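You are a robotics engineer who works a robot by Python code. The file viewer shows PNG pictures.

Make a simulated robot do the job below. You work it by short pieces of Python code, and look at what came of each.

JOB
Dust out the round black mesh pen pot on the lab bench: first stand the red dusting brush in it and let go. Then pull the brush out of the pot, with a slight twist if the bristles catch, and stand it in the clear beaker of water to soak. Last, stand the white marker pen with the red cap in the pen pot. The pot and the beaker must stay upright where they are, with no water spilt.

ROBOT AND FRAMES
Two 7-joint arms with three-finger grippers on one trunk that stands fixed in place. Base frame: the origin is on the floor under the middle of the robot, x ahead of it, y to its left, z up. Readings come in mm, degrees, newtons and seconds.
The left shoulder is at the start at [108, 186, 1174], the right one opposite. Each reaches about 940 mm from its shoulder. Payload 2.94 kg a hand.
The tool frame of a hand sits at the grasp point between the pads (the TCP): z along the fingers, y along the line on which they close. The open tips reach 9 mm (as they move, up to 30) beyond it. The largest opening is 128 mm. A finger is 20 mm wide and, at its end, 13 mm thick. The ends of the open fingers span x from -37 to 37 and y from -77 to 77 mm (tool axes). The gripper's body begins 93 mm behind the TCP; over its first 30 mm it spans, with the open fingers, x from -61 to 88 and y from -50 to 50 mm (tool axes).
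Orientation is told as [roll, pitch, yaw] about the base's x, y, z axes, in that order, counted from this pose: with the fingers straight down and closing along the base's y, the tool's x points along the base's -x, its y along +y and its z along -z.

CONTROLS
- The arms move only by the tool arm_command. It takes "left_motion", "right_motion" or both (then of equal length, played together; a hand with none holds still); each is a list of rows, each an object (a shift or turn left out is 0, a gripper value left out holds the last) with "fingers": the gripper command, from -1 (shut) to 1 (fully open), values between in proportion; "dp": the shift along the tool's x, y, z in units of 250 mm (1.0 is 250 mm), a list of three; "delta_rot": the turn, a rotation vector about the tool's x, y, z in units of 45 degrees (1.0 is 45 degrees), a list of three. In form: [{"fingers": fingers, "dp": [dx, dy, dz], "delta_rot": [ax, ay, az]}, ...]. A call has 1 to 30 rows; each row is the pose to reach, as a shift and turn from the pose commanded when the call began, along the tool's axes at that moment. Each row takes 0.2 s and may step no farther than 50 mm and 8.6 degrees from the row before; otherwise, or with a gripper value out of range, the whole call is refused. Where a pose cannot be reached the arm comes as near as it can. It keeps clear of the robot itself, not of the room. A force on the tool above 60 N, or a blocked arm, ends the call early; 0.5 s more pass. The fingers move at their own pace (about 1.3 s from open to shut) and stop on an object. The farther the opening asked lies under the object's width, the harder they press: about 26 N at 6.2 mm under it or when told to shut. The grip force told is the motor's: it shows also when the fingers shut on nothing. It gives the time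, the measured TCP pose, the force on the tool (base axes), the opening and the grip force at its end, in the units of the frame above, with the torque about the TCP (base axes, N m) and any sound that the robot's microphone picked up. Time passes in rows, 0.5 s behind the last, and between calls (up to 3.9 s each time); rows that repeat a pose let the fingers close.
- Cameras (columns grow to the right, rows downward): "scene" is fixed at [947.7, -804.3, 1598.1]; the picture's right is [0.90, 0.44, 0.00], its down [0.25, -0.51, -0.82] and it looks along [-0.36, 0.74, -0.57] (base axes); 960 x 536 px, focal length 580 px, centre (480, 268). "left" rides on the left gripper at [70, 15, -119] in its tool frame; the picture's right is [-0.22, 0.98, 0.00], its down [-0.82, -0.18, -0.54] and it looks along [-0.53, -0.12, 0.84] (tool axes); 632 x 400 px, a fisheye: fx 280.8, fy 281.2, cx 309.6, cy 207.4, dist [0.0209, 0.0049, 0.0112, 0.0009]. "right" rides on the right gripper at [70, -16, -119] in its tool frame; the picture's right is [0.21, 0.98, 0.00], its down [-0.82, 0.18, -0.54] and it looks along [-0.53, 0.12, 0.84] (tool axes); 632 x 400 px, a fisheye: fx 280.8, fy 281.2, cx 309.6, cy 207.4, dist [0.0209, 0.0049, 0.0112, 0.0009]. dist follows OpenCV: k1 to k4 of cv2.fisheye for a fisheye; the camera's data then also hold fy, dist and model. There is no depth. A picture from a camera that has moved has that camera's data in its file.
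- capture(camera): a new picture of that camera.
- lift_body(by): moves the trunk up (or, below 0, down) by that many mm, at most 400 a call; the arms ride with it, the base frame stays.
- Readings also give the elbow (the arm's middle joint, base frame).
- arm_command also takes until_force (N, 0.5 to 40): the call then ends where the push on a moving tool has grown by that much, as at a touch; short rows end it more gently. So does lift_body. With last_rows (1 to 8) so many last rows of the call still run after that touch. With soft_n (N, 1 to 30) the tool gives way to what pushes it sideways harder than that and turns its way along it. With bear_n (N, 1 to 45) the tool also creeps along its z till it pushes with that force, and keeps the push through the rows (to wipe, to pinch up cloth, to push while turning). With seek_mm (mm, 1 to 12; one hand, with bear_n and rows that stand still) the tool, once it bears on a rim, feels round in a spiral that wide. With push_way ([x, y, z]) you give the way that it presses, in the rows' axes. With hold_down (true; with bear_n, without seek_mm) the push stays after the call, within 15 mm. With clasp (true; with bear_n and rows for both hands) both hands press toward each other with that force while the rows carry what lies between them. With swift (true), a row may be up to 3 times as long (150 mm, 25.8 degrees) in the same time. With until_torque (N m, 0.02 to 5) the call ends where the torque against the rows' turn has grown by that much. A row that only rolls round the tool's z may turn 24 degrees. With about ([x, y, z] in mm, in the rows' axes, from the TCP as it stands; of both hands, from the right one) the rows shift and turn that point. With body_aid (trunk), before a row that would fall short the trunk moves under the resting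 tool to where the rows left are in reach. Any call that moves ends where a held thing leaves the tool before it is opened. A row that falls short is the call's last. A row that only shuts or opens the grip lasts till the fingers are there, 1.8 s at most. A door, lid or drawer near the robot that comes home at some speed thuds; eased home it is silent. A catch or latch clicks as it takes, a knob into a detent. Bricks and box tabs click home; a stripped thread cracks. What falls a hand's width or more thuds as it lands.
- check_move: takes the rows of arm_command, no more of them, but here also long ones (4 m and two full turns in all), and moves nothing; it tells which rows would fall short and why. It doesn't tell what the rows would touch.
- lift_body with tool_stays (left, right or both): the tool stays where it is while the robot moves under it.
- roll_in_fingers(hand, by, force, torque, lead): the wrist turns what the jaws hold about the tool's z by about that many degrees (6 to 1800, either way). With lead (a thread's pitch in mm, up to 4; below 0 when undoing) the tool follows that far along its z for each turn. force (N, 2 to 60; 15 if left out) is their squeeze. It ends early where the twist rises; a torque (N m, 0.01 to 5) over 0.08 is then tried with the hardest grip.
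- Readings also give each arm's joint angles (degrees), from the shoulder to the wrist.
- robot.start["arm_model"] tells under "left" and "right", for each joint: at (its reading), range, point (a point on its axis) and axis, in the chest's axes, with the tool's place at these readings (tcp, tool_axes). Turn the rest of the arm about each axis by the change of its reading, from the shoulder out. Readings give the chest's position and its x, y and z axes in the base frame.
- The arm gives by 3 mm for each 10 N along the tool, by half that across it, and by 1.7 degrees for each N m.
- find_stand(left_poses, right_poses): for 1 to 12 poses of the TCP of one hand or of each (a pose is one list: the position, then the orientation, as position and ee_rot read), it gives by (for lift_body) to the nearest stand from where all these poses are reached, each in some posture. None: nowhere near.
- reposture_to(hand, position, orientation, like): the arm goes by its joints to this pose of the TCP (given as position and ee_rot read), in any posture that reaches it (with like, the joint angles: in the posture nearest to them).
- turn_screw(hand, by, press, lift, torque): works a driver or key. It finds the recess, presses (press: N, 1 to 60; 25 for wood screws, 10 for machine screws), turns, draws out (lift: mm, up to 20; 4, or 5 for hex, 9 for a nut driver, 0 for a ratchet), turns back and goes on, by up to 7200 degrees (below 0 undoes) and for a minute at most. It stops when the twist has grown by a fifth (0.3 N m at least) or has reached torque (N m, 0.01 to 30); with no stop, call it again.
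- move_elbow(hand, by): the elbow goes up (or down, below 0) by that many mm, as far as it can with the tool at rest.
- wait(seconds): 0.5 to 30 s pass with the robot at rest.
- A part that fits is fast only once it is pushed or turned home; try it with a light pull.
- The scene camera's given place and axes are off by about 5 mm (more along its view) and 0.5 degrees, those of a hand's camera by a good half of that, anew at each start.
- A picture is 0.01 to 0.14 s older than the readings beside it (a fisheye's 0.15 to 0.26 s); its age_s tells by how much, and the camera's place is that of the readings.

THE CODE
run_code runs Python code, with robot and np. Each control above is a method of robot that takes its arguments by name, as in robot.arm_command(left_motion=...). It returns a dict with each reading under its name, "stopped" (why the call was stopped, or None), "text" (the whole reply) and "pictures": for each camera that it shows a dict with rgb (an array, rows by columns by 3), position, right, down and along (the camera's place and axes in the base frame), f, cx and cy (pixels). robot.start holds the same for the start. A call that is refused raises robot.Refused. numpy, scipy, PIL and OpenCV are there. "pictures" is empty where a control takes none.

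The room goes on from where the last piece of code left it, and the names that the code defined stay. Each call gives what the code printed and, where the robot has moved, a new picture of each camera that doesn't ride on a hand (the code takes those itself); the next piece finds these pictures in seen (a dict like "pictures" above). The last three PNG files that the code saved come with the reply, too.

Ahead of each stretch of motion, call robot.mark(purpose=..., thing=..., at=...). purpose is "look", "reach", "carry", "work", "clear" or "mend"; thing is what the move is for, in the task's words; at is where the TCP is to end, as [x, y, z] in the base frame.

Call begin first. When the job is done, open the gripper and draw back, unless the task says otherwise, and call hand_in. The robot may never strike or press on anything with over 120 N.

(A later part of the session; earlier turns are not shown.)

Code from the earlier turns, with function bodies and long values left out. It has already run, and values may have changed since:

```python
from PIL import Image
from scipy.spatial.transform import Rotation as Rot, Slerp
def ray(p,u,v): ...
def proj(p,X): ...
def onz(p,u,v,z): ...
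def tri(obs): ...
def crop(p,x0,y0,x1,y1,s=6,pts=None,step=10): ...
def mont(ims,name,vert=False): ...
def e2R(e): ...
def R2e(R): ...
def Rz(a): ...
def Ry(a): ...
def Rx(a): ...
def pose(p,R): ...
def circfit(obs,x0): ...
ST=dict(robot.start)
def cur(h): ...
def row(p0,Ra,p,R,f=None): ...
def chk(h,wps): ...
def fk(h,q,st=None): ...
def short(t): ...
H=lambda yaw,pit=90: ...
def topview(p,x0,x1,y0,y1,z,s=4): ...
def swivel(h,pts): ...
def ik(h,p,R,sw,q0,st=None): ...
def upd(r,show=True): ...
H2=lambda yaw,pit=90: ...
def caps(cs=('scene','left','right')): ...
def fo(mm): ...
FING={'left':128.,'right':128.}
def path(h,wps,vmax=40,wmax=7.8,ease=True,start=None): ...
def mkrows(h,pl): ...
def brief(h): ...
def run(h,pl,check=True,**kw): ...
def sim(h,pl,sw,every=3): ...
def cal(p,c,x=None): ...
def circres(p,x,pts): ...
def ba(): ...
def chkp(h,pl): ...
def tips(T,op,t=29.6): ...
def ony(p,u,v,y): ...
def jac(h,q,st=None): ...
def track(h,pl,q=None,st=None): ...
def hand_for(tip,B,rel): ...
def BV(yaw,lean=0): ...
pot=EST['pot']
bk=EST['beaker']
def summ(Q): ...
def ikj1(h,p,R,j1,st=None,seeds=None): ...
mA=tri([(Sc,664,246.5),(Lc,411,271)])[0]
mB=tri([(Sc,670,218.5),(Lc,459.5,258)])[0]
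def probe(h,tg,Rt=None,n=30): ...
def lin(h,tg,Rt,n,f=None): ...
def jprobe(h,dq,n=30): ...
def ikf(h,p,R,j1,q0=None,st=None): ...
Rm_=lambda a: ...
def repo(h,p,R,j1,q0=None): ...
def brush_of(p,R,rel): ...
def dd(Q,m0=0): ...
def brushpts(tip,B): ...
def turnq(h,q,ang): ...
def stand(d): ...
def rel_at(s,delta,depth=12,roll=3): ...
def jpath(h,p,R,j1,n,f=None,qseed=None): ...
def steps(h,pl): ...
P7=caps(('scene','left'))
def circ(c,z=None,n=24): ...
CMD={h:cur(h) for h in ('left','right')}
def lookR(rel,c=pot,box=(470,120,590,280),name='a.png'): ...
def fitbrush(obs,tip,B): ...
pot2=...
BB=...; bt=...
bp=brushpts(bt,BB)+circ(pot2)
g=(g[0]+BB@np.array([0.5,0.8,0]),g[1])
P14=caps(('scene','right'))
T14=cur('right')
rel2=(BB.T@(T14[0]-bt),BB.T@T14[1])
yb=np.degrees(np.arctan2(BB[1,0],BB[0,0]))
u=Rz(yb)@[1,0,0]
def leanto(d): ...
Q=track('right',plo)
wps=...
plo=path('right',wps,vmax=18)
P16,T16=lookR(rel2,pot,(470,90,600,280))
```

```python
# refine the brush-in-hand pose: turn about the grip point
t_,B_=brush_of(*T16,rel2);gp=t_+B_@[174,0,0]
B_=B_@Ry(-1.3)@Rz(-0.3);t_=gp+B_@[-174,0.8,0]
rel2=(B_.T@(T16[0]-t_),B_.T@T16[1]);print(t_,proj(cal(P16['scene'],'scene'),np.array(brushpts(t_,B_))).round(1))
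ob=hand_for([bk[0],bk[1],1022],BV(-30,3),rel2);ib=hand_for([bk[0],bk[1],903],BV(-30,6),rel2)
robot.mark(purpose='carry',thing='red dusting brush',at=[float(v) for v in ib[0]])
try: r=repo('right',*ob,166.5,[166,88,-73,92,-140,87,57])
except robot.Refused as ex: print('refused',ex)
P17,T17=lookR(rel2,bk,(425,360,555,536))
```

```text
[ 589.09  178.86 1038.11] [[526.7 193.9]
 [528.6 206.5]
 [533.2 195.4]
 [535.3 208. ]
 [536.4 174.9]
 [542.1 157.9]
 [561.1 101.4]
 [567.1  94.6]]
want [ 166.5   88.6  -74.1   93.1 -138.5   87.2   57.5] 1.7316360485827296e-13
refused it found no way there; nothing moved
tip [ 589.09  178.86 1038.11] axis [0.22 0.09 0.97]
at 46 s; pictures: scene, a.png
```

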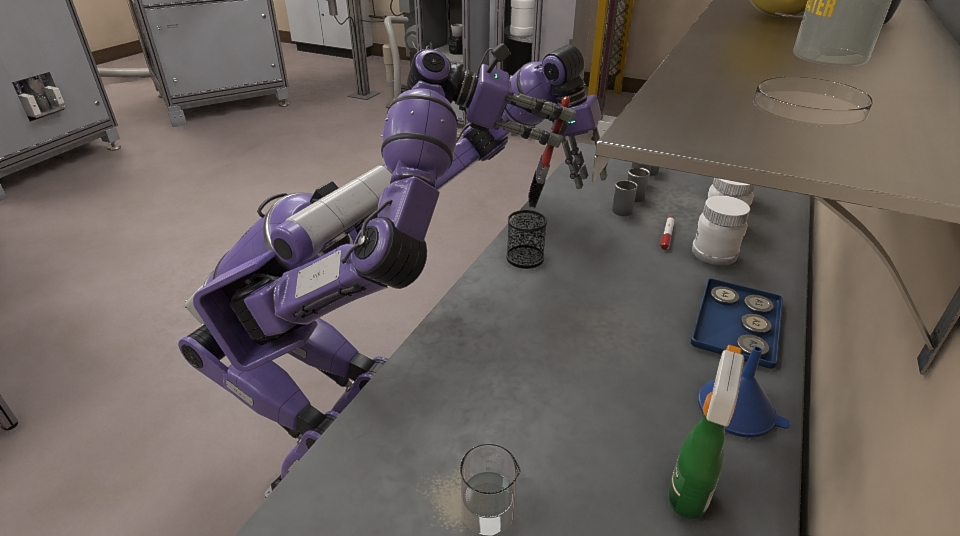

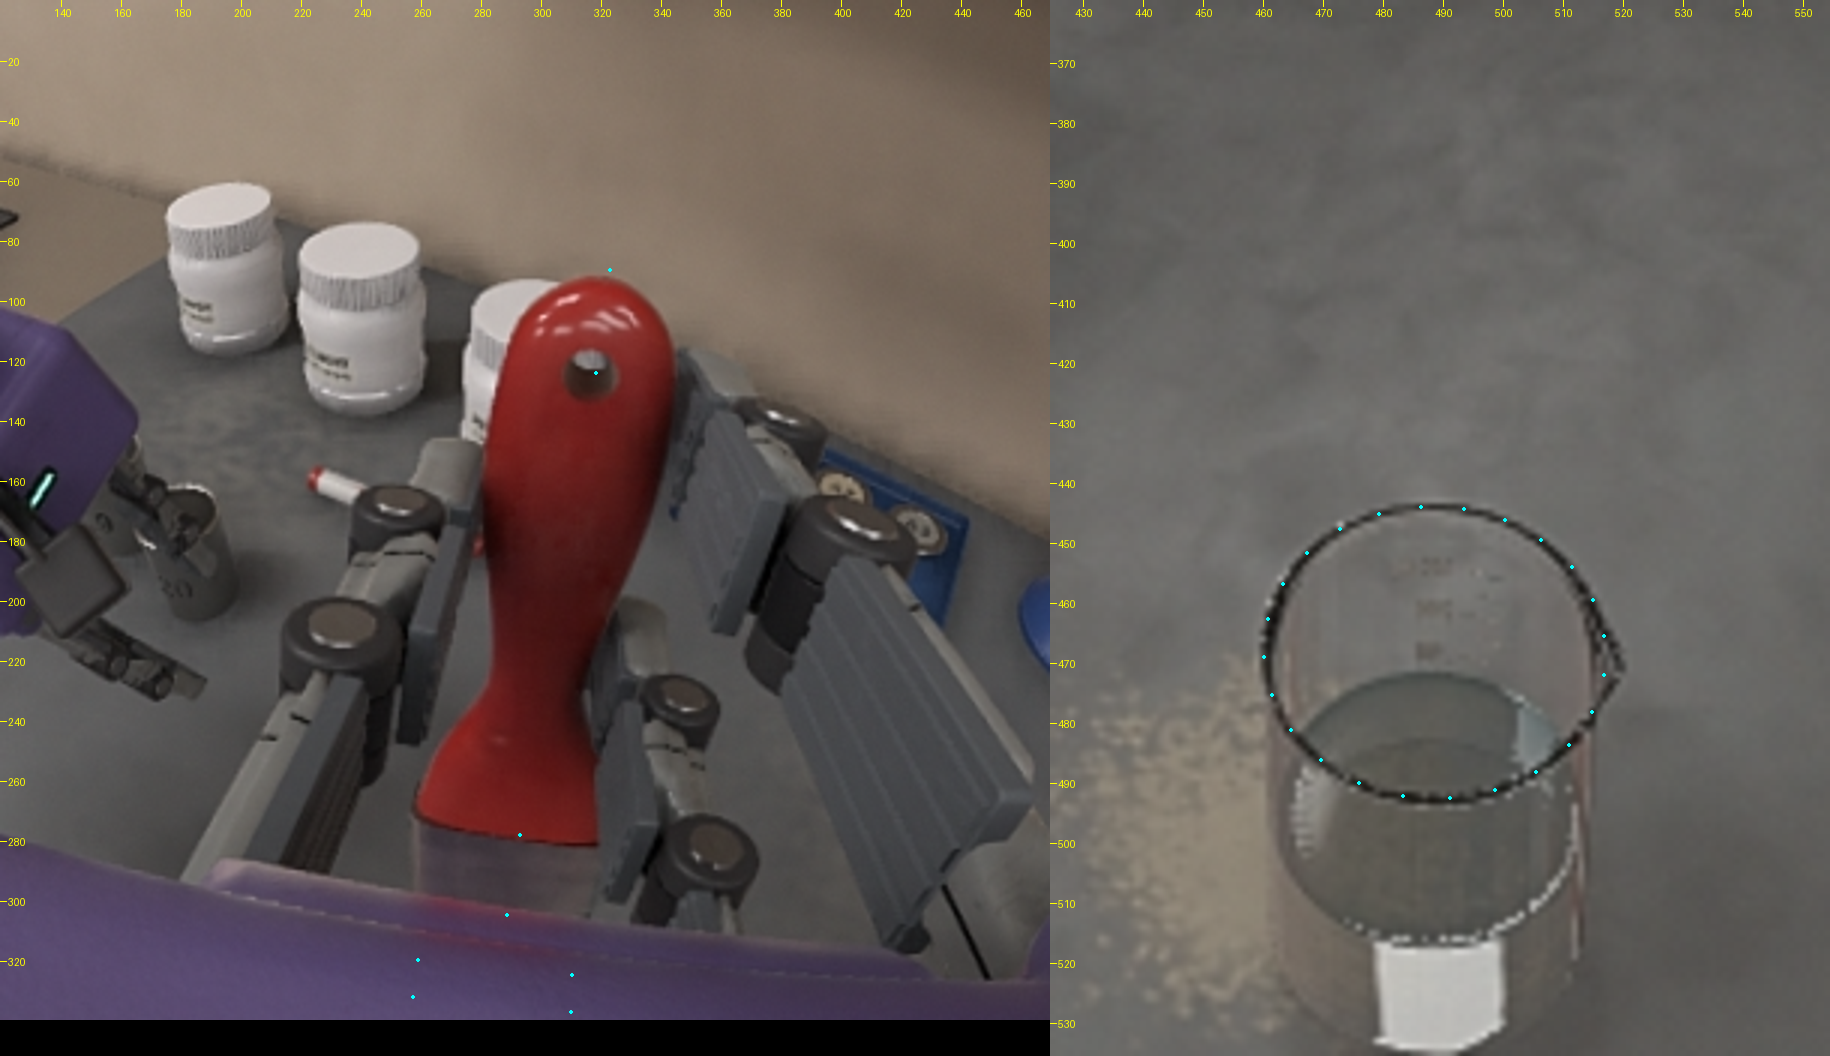

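```python
for Y in [-35,-45,-50,-55,-60]:
    ob=hand_for([bk[0],bk[1],1020],BV(Y,3),rel2);ib=hand_for([bk[0],bk[1],903],BV(Y,8),rel2)
    for nm,pl in [('lin',path('right',[ob],vmax=42)),('jnt',jpath('right',*ob,165,18,qseed=[166,80,-73,85,-145,95,57])[0])]:
        Q=track('right',pl);print(Y,nm,len(pl),Q[:,0].round(0),Q[-1].round(0),Q[:,1].min().round(0),short(chkp('right',pl)))
    q1,e=ikf('right',*ob,169,Q[-1,:7]);print('     down',track('right',path('right',[ib],start=ob,vmax=20),q1)[-1].round(1))
```

```text
-35 lin 17 [167. 166. 165. 165. 164. 163. 162. 161. 160. 159. 158. 157. 156. 155.
 154. 153. 153.] [ 153.   83.  -56.   92. -148.   96.   54.    0.] 37.0 every row is in reach
-35 jnt 18 [167. 166. 166. 165. 165. 164. 163. 163. 162. 161. 160. 159. 158. 157.
 156. 155. 154. 154.] [ 154.   84.  -57.   92. -148.   95.   55.    0.] 36.0 every row is in reach
     down [ 160.1   93.   -81.7  102.5 -139.8   88.7   71.7    0.1]
-45 lin 17 [167. 166. 166. 165. 165. 164. 164. 163. 162. 162. 161. 160. 160. 159.
 158. 158. 157.] [ 157.   79.  -63.   88. -154.  103.   59.    0.] 37.0 every row is in reach
-45 jnt 18 [167. 166. 166. 166. 165. 165. 164. 164. 163. 163. 162. 161. 161. 160.
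 159. 159. 158. 158.] [ 158.   79.  -64.   88. -154.  102.   59.    0.] 36.0 every row is in reach
     down [ 159.8   87.4  -82.4   98.7 -144.2   98.6   75.8    0.1]
-50 lin 17 [167. 167. 166. 166. 165. 165. 165. 164. 163. 163. 162. 162. 161. 160.
 160. 160. 159.] [ 159.   76.  -67.   85. -157.  106.   60.    0.] 37.0 every row is in reach
-50 jnt 18 [167. 167. 166. 166. 165. 165. 165. 164. 164. 163. 163. 162. 162. 161.
 161. 160. 160. 159.] [ 159.   76.  -67.   85. -157.  106.   60.    0.] 36.0 every row is in reach
     down [ 159.5   84.6  -82.8   96.1 -146.2  103.    77.3    0.1]
-55 lin 17 [167. 167. 166. 166. 166. 166. 165. 165. 164. 164. 164. 163. 163. 162.
 162. 161. 161.] [ 161.   74.  -70.   82. -159.  108.   62.    0.] 37.0 every row is in reach
-55 jnt 18 [167. 167. 166. 166. 166. 165. 165. 165. 164. 164. 164. 163. 163. 162.
 162. 161. 161. 161.] [ 161.   74.  -70.   82. -159.  108.   62.    0.] 36.0 every row is in reach
     down [ 159.3   81.7  -83.3   93.1 -148.   107.2   78.6    0.1]
-60 lin 17 [167. 167. 167. 167. 166. 166. 166. 166. 166. 167. 167. 167. 167. 166.
 166. 165. 165.] [ 165.   72.  -78.   78. -158.  110.   65.    0.] 37.0 every row is in reach
-60 jnt 18 [167. 167. 166. 166. 166. 166. 165. 165. 165. 165. 164. 164. 164. 163.
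 163. 163. 162. 162.] [ 162.   71.  -73.   78. -161.  111.   63.    0.] 36.0 every row is in reach
     down [ 159.1   78.9  -83.8   89.6 -149.7  110.9   79.7    0.1]
at 46 s; pictures: scene
```

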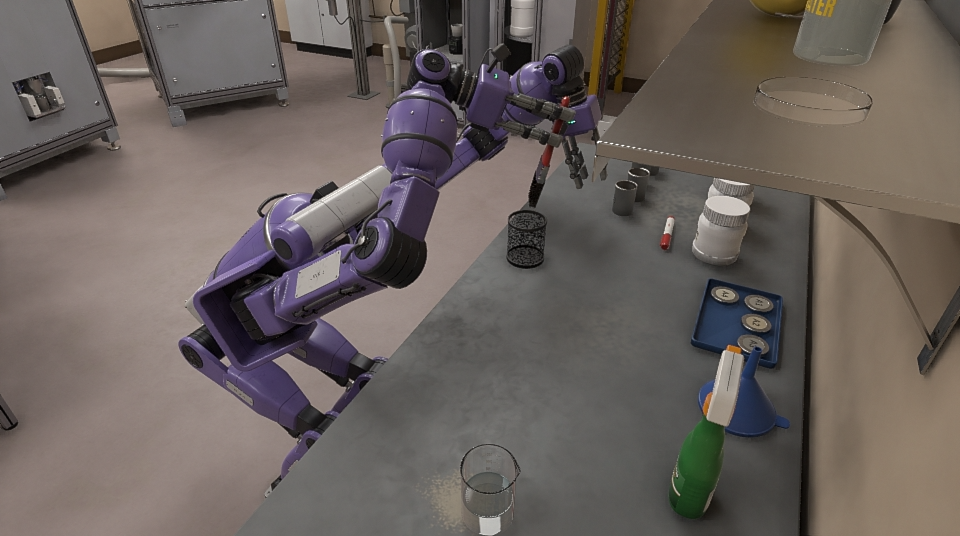

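```python
Y=-59
ob=hand_for([bk[0],bk[1],1018],BV(Y,3),rel2);ib=hand_for([bk[0],bk[1],903],BV(Y,6),rel2)
robot.mark(purpose='carry',thing='red dusting brush',at=[float(v) for v in ib[0]])
pl=path('right',[ob],vmax=42)
print([tuple(int(v) for v in brush_of(p,R,rel2)[0]) for p,R,_ in pl])
r=run('right',pl)
P17,T17=lookR(rel2,bk,(425,360,555,536))
```

```text
[(592, 165, 1036), (600, 140, 1035), (611, 103, 1034), (623, 65, 1033), (635, 27, 1031), (646, -10, 1030), (658, -48, 1029), (670, -87, 1027), (682, -126, 1026), (695, -164, 1025), (707, -204, 1023), (719, -243, 1022), (731, -282, 1021), (743, -322, 1020), (755, -362, 1019), (763, -389, 1018), (767, -402, 1018)]
right t 49.4 stop None pos [765.7, -395.4, 1192.6] rot [-26.4, 79.6, 94.3] F [0.3, 0.5, -0.9] T [0.01, -0.02, -0.03] open 29.8 grip 26.6 
   q [164.3, 72.4, -76.8, 78.9, -158.3, 109.6, 65.0] elbow [436.5, -389.5, 1046.1] chest [135.3, 0.1, 872.4]
   err [ 0.04  2.3  -1.77] [0.05 0.   0.14]
["right joints allow a turn about the tool's z of: [10.0, -240.0]", 'stops so far: 5']
tip [ 767.27 -399.97 1016.23] axis [ 0.03 -0.05  1.  ]
at 49 s; pictures: scene, a.png
```

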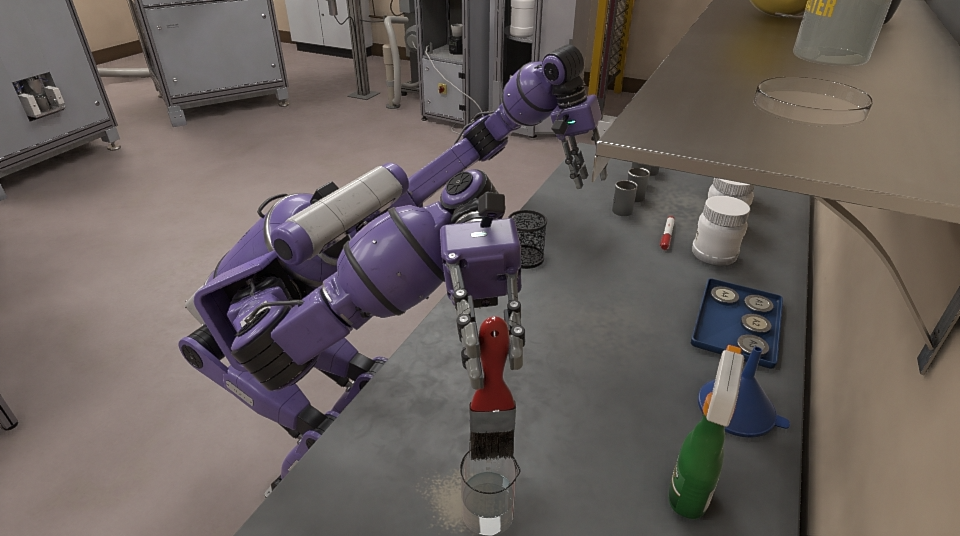

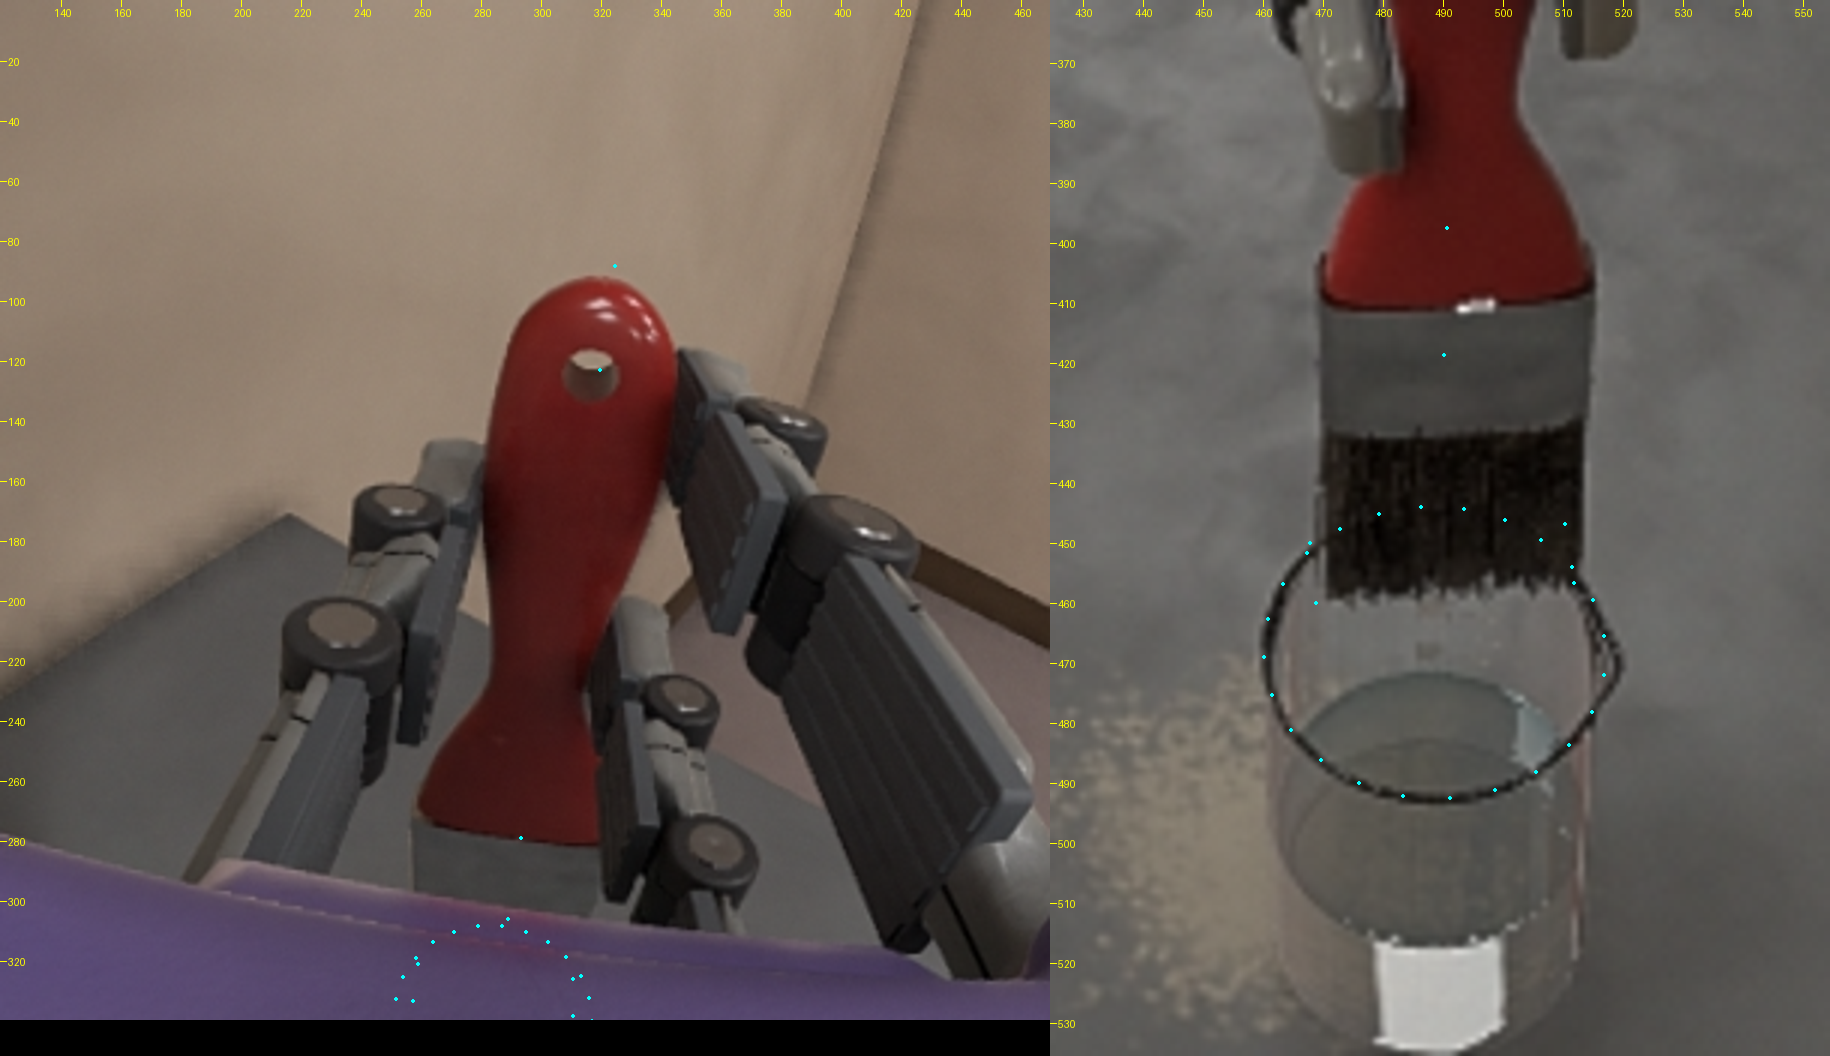

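```python
t_,B_=brush_of(*T17,rel2);t_=t_+B_@[0,2.3,0]
rel2=(B_.T@(T17[0]-t_),B_.T@T17[1])
ub=Rz(Y)@[1,0,0];c=np.array([bk[0],bk[1],0])
w1=hand_for(c+[0,0,1005]-ub,BV(Y,3),rel2);w2=hand_for(c+[0,0,983]-ub,BV(Y,4),rel2)
pl=path('right',[w1,w2],vmax=14);print(track('right',pl)[:,0].round(1))
r=run('right',pl)
P18,T18=lookR(rel2,bk,(425,360,555,536))
q=np.array(ST['right_joint angles']);t,Rr,_=jac('right',q)
for j in [166,168,169]: print(j,fk('right',ikf('right',t,Rr,j)[0])[2][3]-fk('right',q)[2][3])
```

```text
[164.  163.3 162.3 161.6 161.2]
right t 50.7 stop None pos [766.1, -399.7, 1158.6] rot [-24.1, 78.7, 96.6] F [-0.7, 0.4, -0.9] T [0.01, -0.01, -0.01] open 29.8 grip 26.2 
   q [162.4, 75.3, -78.4, 84.1, -155.7, 110.7, 69.5] elbow [430.3, -401.0, 1038.2] chest [135.4, 0.1, 872.9]
   err [ 1.34  0.97 -0.82] [0.05 0.   0.18]
["right joints allow a turn about the tool's z of: [10.0, -240.0]", 'stops so far: 5']
tip [ 768.05 -400.44  982.18] axis [ 0.04 -0.06  1.  ]
166 [-6.92 -0.44 10.01]
168 [-10.71  -0.39  15.51]
169 [-12.58  -0.29  18.25]
at 51 s; pictures: scene, a.png
```

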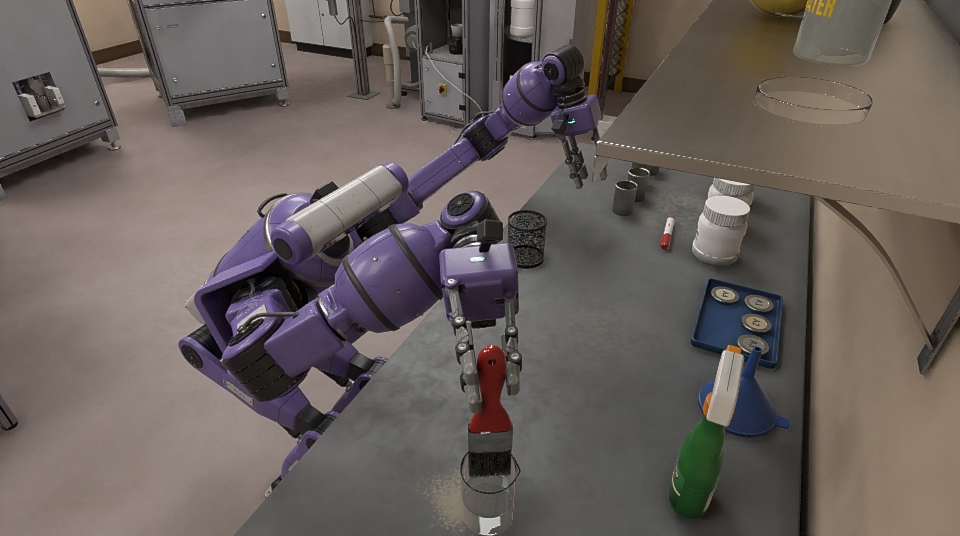

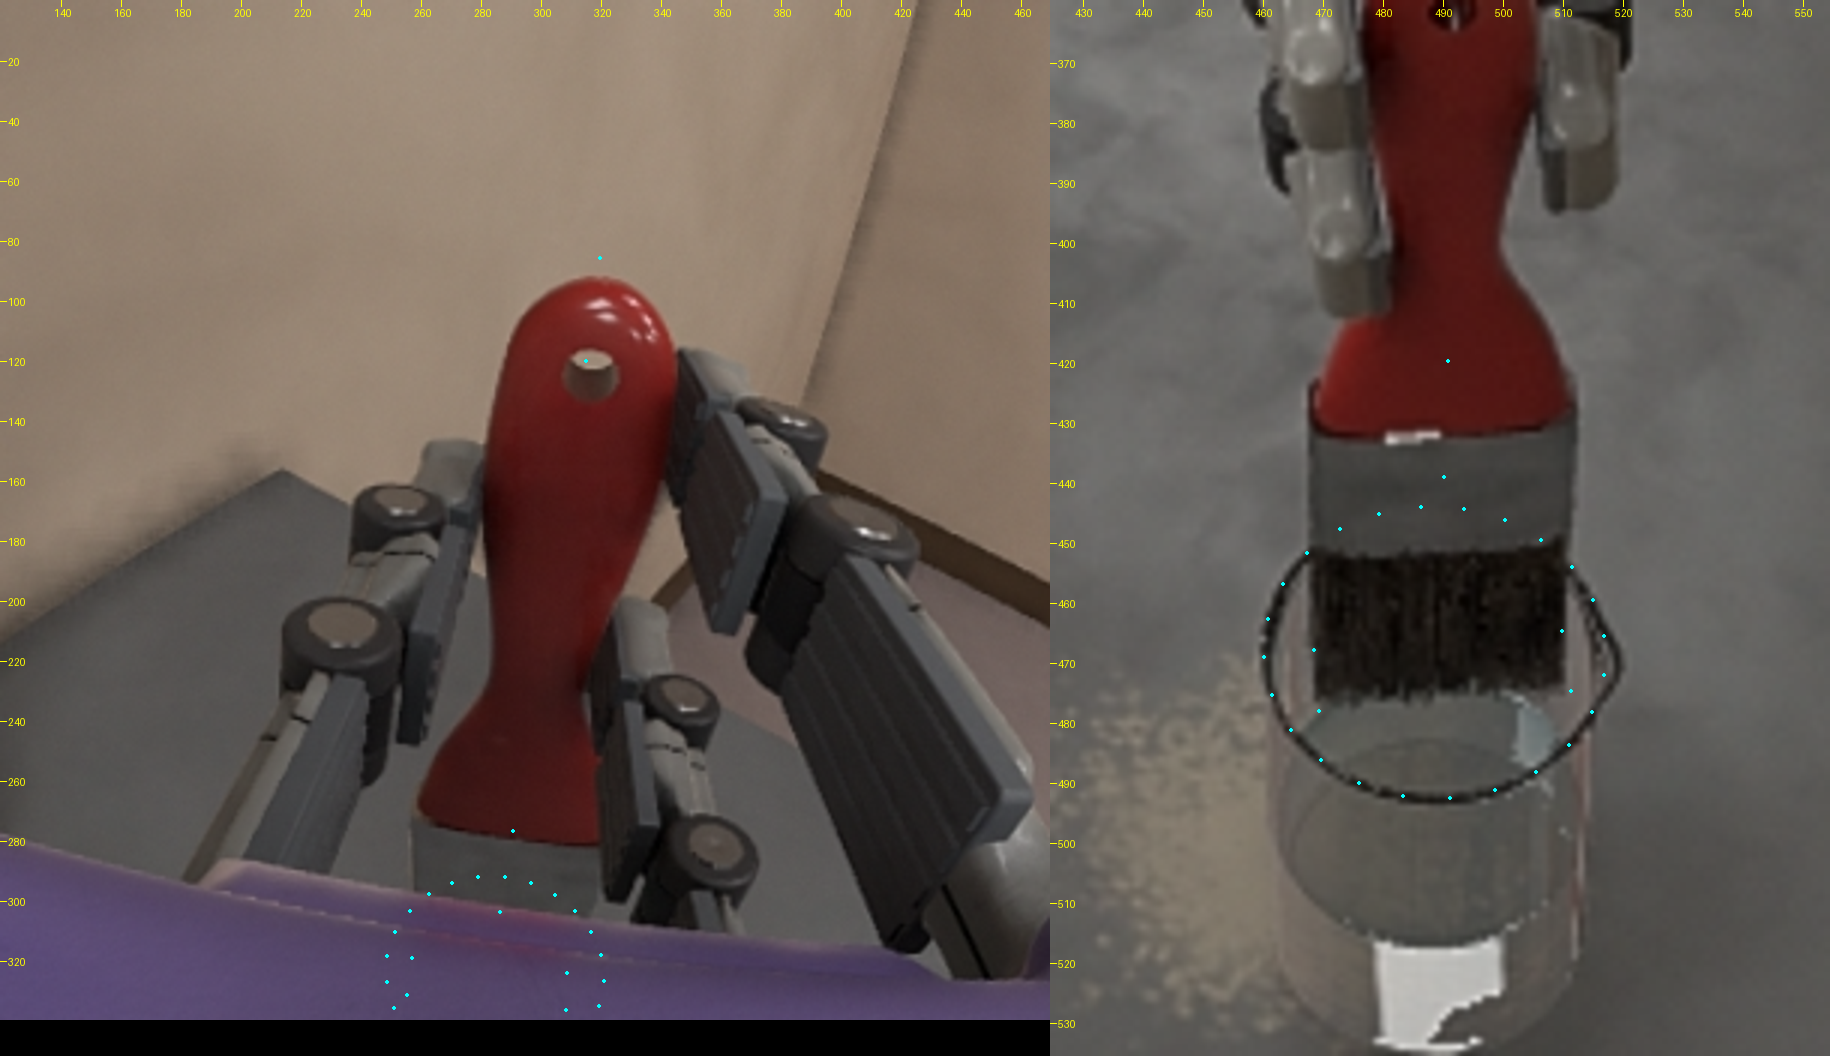

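```python
r=upd(robot.move_elbow(hand='right',by=17),False);brief('right')
wv=Rz(Y)@[0,1,0];c=np.array([bk[0],bk[1],0])-wv*0.7
w3=hand_for(c+[0,0,904]-ub*5,BV(Y,9),rel2)
pl=lin('right',*w3,6);print(track('right',pl).round(1))
r=run('right',pl,until_force=3.5)
P19,T19=lookR(rel2,bk,(425,380,555,536))
```

```text
right t 51.3 stop None pos [765.6, -401.3, 1158.8] rot [-24.6, 78.7, 96.2] F [1.2, 0.4, -0.8] T [0.01, -0.01, 0.02] open 29.8 grip 26.2 
   q [167.2, 75.6, -85.7, 84.0, -152.0, 109.4, 72.3] elbow [421.5, -402.9, 1052.1] chest [135.2, 0.2, 872.3]
[[ 166.2   76.4  -85.6   85.2 -151.3  109.8   73.5    0. ]
 [ 165.1   77.1  -85.5   86.4 -150.5  110.1   74.7    0. ]
 [ 164.    77.8  -85.4   87.5 -149.8  110.2   76.     0. ]
 [ 162.9   78.5  -85.3   88.5 -149.1  110.3   77.2    0. ]
 [ 161.9   79.1  -85.2   89.5 -148.3  110.3   78.5    0. ]
 [ 160.8   79.7  -85.2   90.4 -147.6  110.3   79.8    0. ]]
right t 55.4 stop stopped in row 6 (right hand): the force on the tool changed by as much as was asked; the commanded pose now lies on the row's line, as far along as the tool got pos [771.5, -410.7, 1081.5] rot [-17.3, 74.0, 103.0] F [0.3, -0.1, -0.3] T [0.0, -0.02, -0.01] open 29.8 grip 25.9 
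   q [165.7, 79.6, -92.0, 89.9, -144.5, 108.5, 82.0] elbow [411.6, -423.9, 1035.0] chest [135.1, -0.1, 870.9]
   err [1.48 0.09 1.59] [ 0.11 -0.2  -0.04]
["right joints allow a turn about the tool's z of: [20.0, -250.0]", 'stops so far: 5', "stopped in row 6 (right hand): the force on the tool changed by as much as was asked; the commanded pose now lies on the row's line, as far along as the tool got"]
tip [ 766.15 -398.05  905.6 ] axis [ 0.08 -0.14  0.99]
at 55 s; pictures: scene, a.png
```

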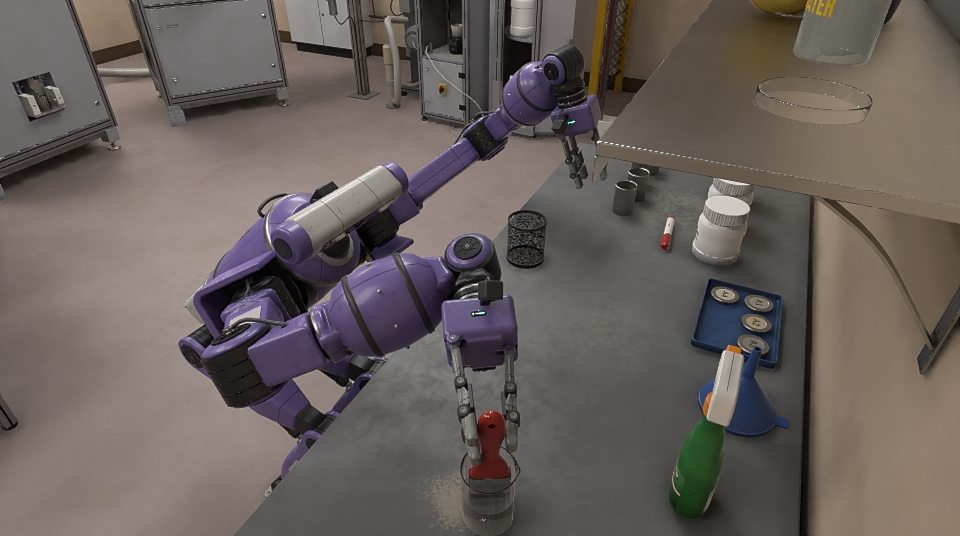

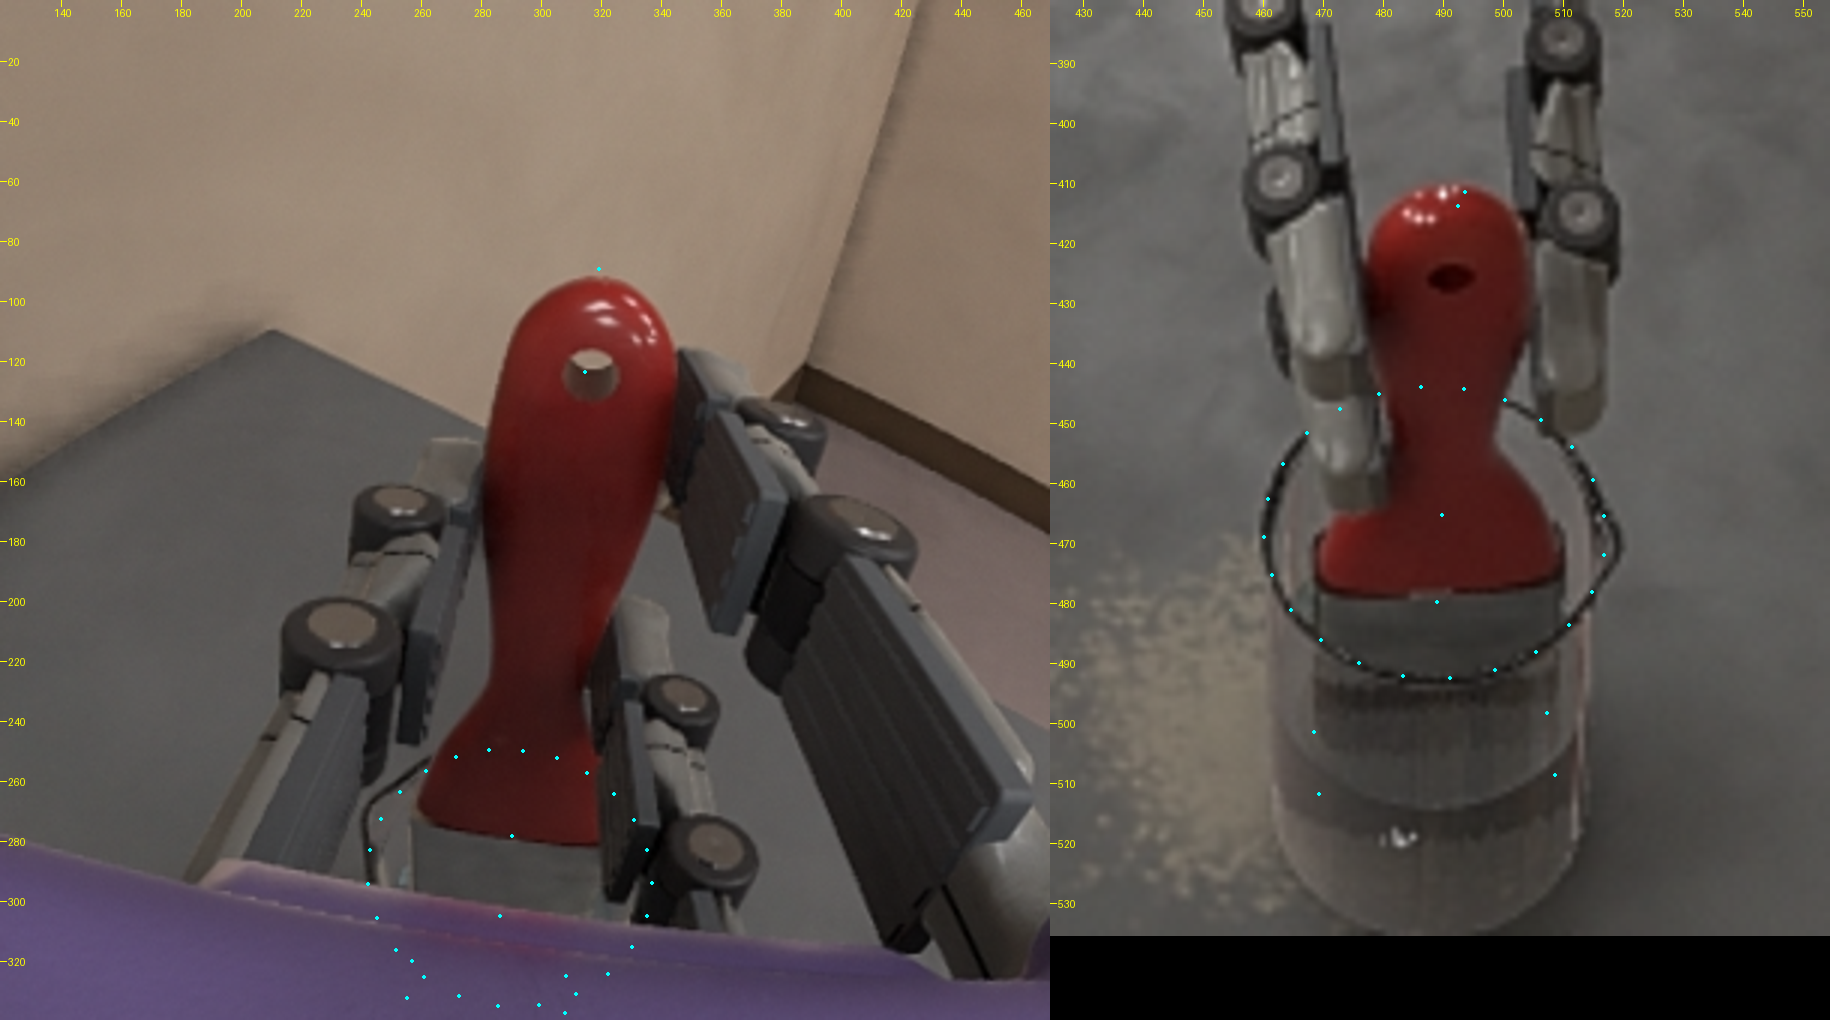

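```python
p,R=CMD['right']
back=(p-R[:,2]*85+[-25,0,55],Rz(8)@R)
robot.mark(purpose='clear',thing='red dusting brush',at=[float(v) for v in back[0]])
pl=[(p,R,36),(p,R,50),(p,R,80)]
FING['right']=80.
pl+=path('right',[(p-R[:,2]*45+[0,0,25],R),back],vmax=25)
print(track('right',pl).round(0))
r=run('right',pl)
P20=caps(('scene','right','left'))
mont([crop(cal(P20['right'],'right'),120,0,470,340,3,pts=circ(bk),step=20),crop(cal(P20['scene'],'scene'),425,380,555,536,6,pts=circ(bk))],'a.png')
Image.fromarray(P20['left']['rgb']).resize((1264,800),Image.LANCZOS).save('b.png')
```

```text
[[ 166.   79.  -92.   90. -145.  109.   82.    0.]
 [ 166.   79.  -92.   90. -145.  109.   82.    0.]
 [ 166.   79.  -92.   90. -145.  109.   82.    0.]
 [ 166.   79.  -92.   90. -144.  109.   82.    0.]
 [ 167.   78.  -92.   90. -144.  111.   81.    0.]
 [ 169.   77.  -91.   90. -144.  113.   81.    0.]
 [ 170.   76.  -90.   90. -143.  115.   79.    0.]
 [ 170.   76.  -87.   92. -143.  115.   77.    6.]
 [ 170.   77.  -84.   93. -143.  115.   75.   14.]
 [ 170.   78.  -82.   94. -143.  115.   73.   19.]
 [ 170.   78.  -81.   95. -143.  115.   73.   22.]]
NOT MOVED right hand would fall short: row 8, 9, 10, 11 (row 8: joint 1, 6 at its end (1 is at the shoulder); short by 11.0 mm and 1.0 degrees; another posture of the arm reaches the last pose; with body_aid the robot looks for a place from which the rows are in reach)
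at 55 s; pictures: scene, a.png, b.png
```

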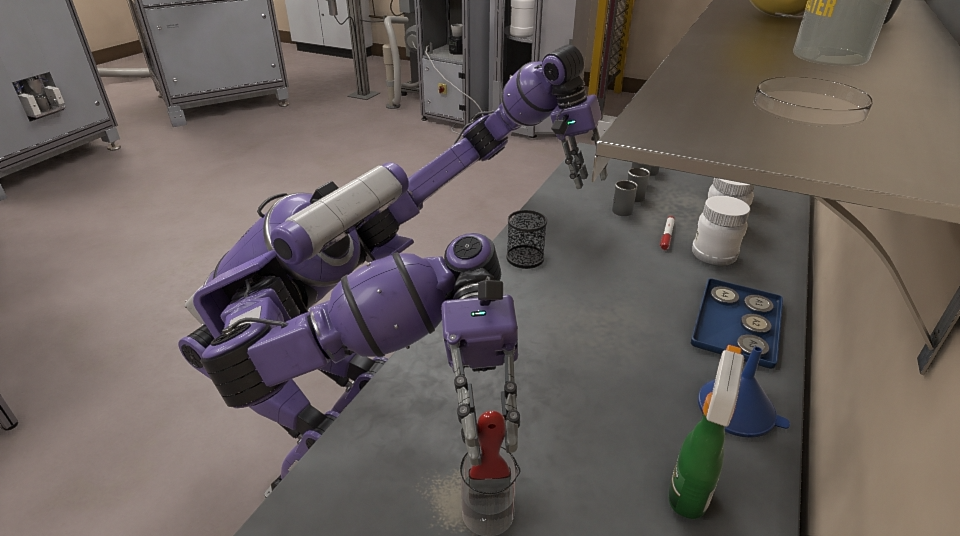

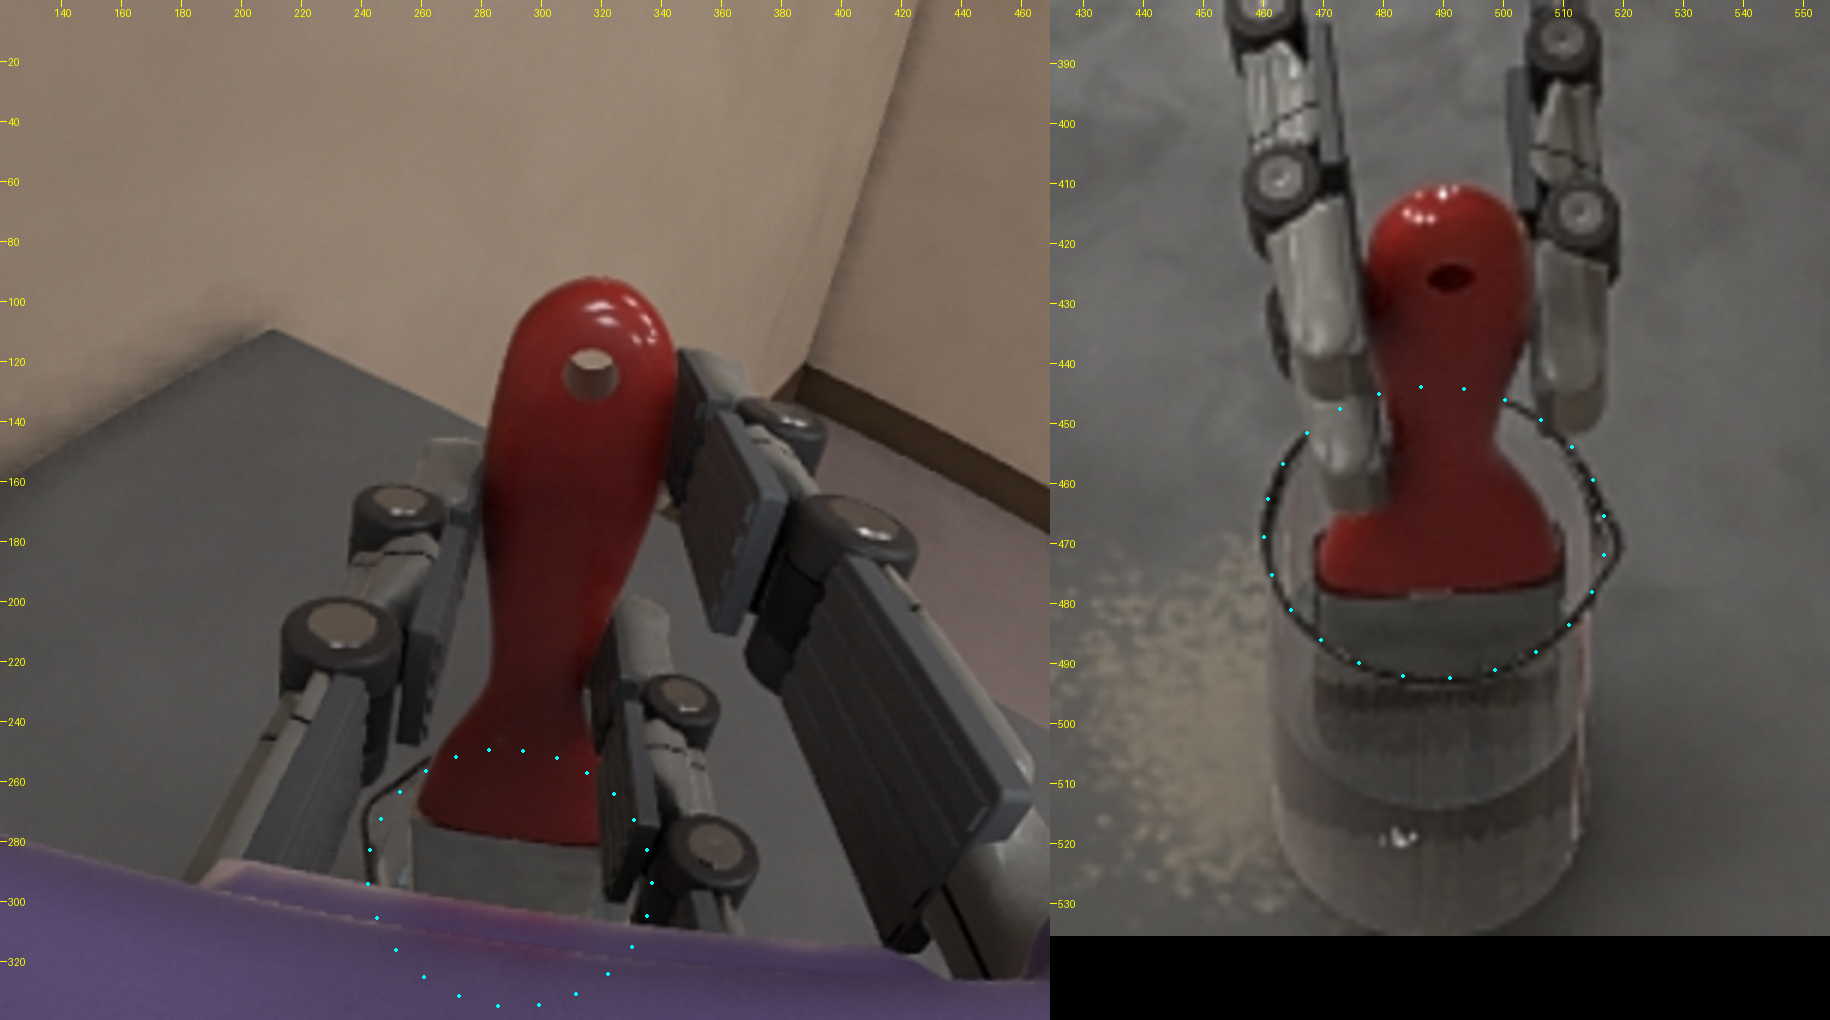

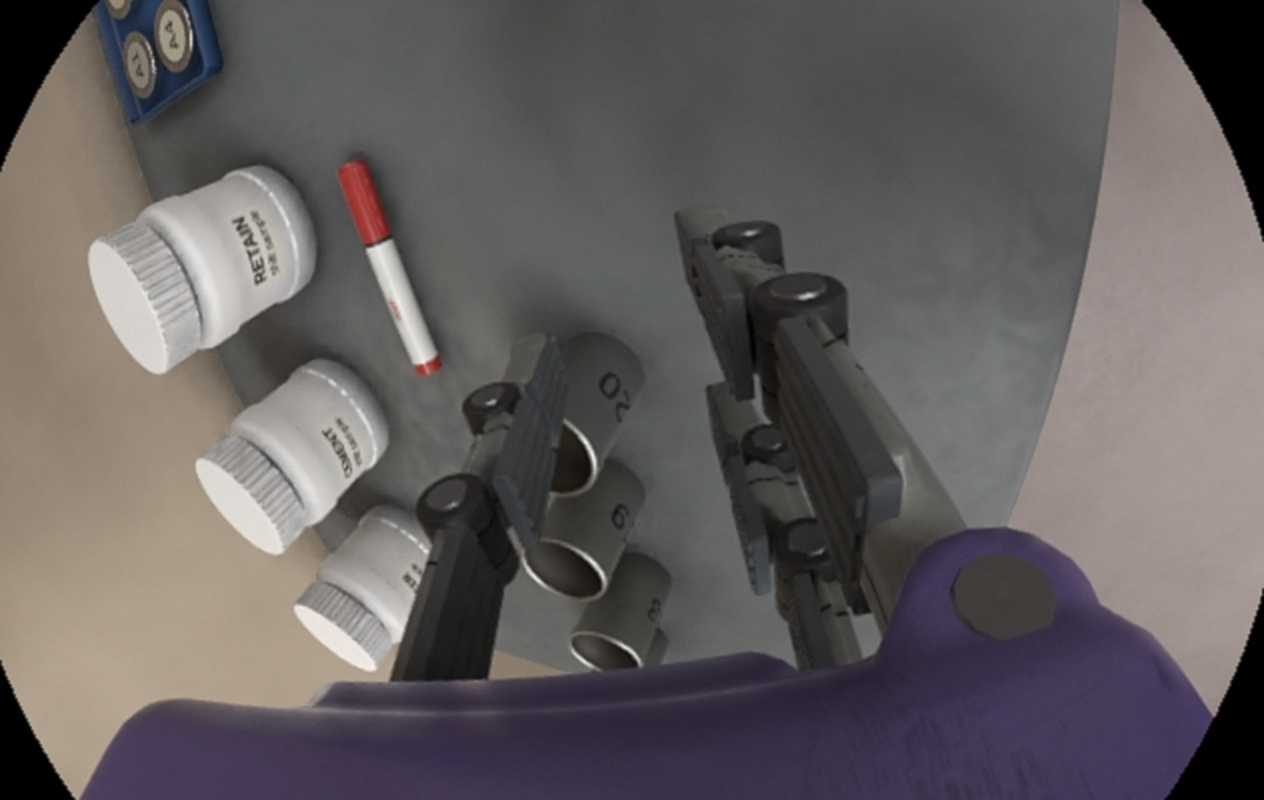

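```python
p,R=CMD['right']
for ya in [16,20,24]:
    back=(p-R[:,2]*90+[-15,0,50],Rz(ya)@R)
    FING['right']=80.
    pl=[(p,R,36),(p,R,50),(p,R,80)]+path('right',[(p-R[:,2]*45+[0,0,22],Rz(ya/2)@R),back],vmax=25)
    Q=track('right',pl);t=chkp('right',pl);print(ya,summ(Q),short(t))
    if 'every' in t and Q[:,5].max()<113: break
robot.mark(purpose='clear',thing='red dusting brush',at=[float(v) for v in back[0]])
r=run('right',pl)
P20=caps(('scene','right','left'))
mont([crop(cal(P20['right'],'right'),120,0,470,340,3,pts=circ(bk),step=20),crop(cal(P20['scene'],'scene'),425,380,555,536,6,pts=circ(bk))],'a.png')
mont([crop(cal(P20['left'],'left'),30,60,250,290,4,pts=[mA,mB]),crop(cal(P7['left'],'left'),90,50,270,240,5,pts=[mA,mB])],'b.png')
```

```text
16 end [ 170.   81.  -78.  101. -139.  112.   72.] j1[166 170] j3min -92 j5[-145 -139] j6[109 112] j7[72 82] err 0.1 step 4 every row is in reach
right t 58.8 stop None pos [712.4, -335.9, 1156.0] rot [-16.5, 74.0, 119.9] F [0.5, 0.0, -0.3] T [0.02, -0.02, -0.04] open 80.0 grip 0.0 
   q [165.3, 80.6, -72.4, 100.8, -141.0, 113.4, 69.4] elbow [405.5, -430.6, 1039.3] chest [135.1, -0.1, 870.8]
   err [0.56 0.34 0.81] [-0.11  0.19  0.13]
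["right joints allow a turn about the tool's z of: [10.0, -240.0]", 'stops so far: 5']
at 59 s; pictures: scene, a.png, b.png
```

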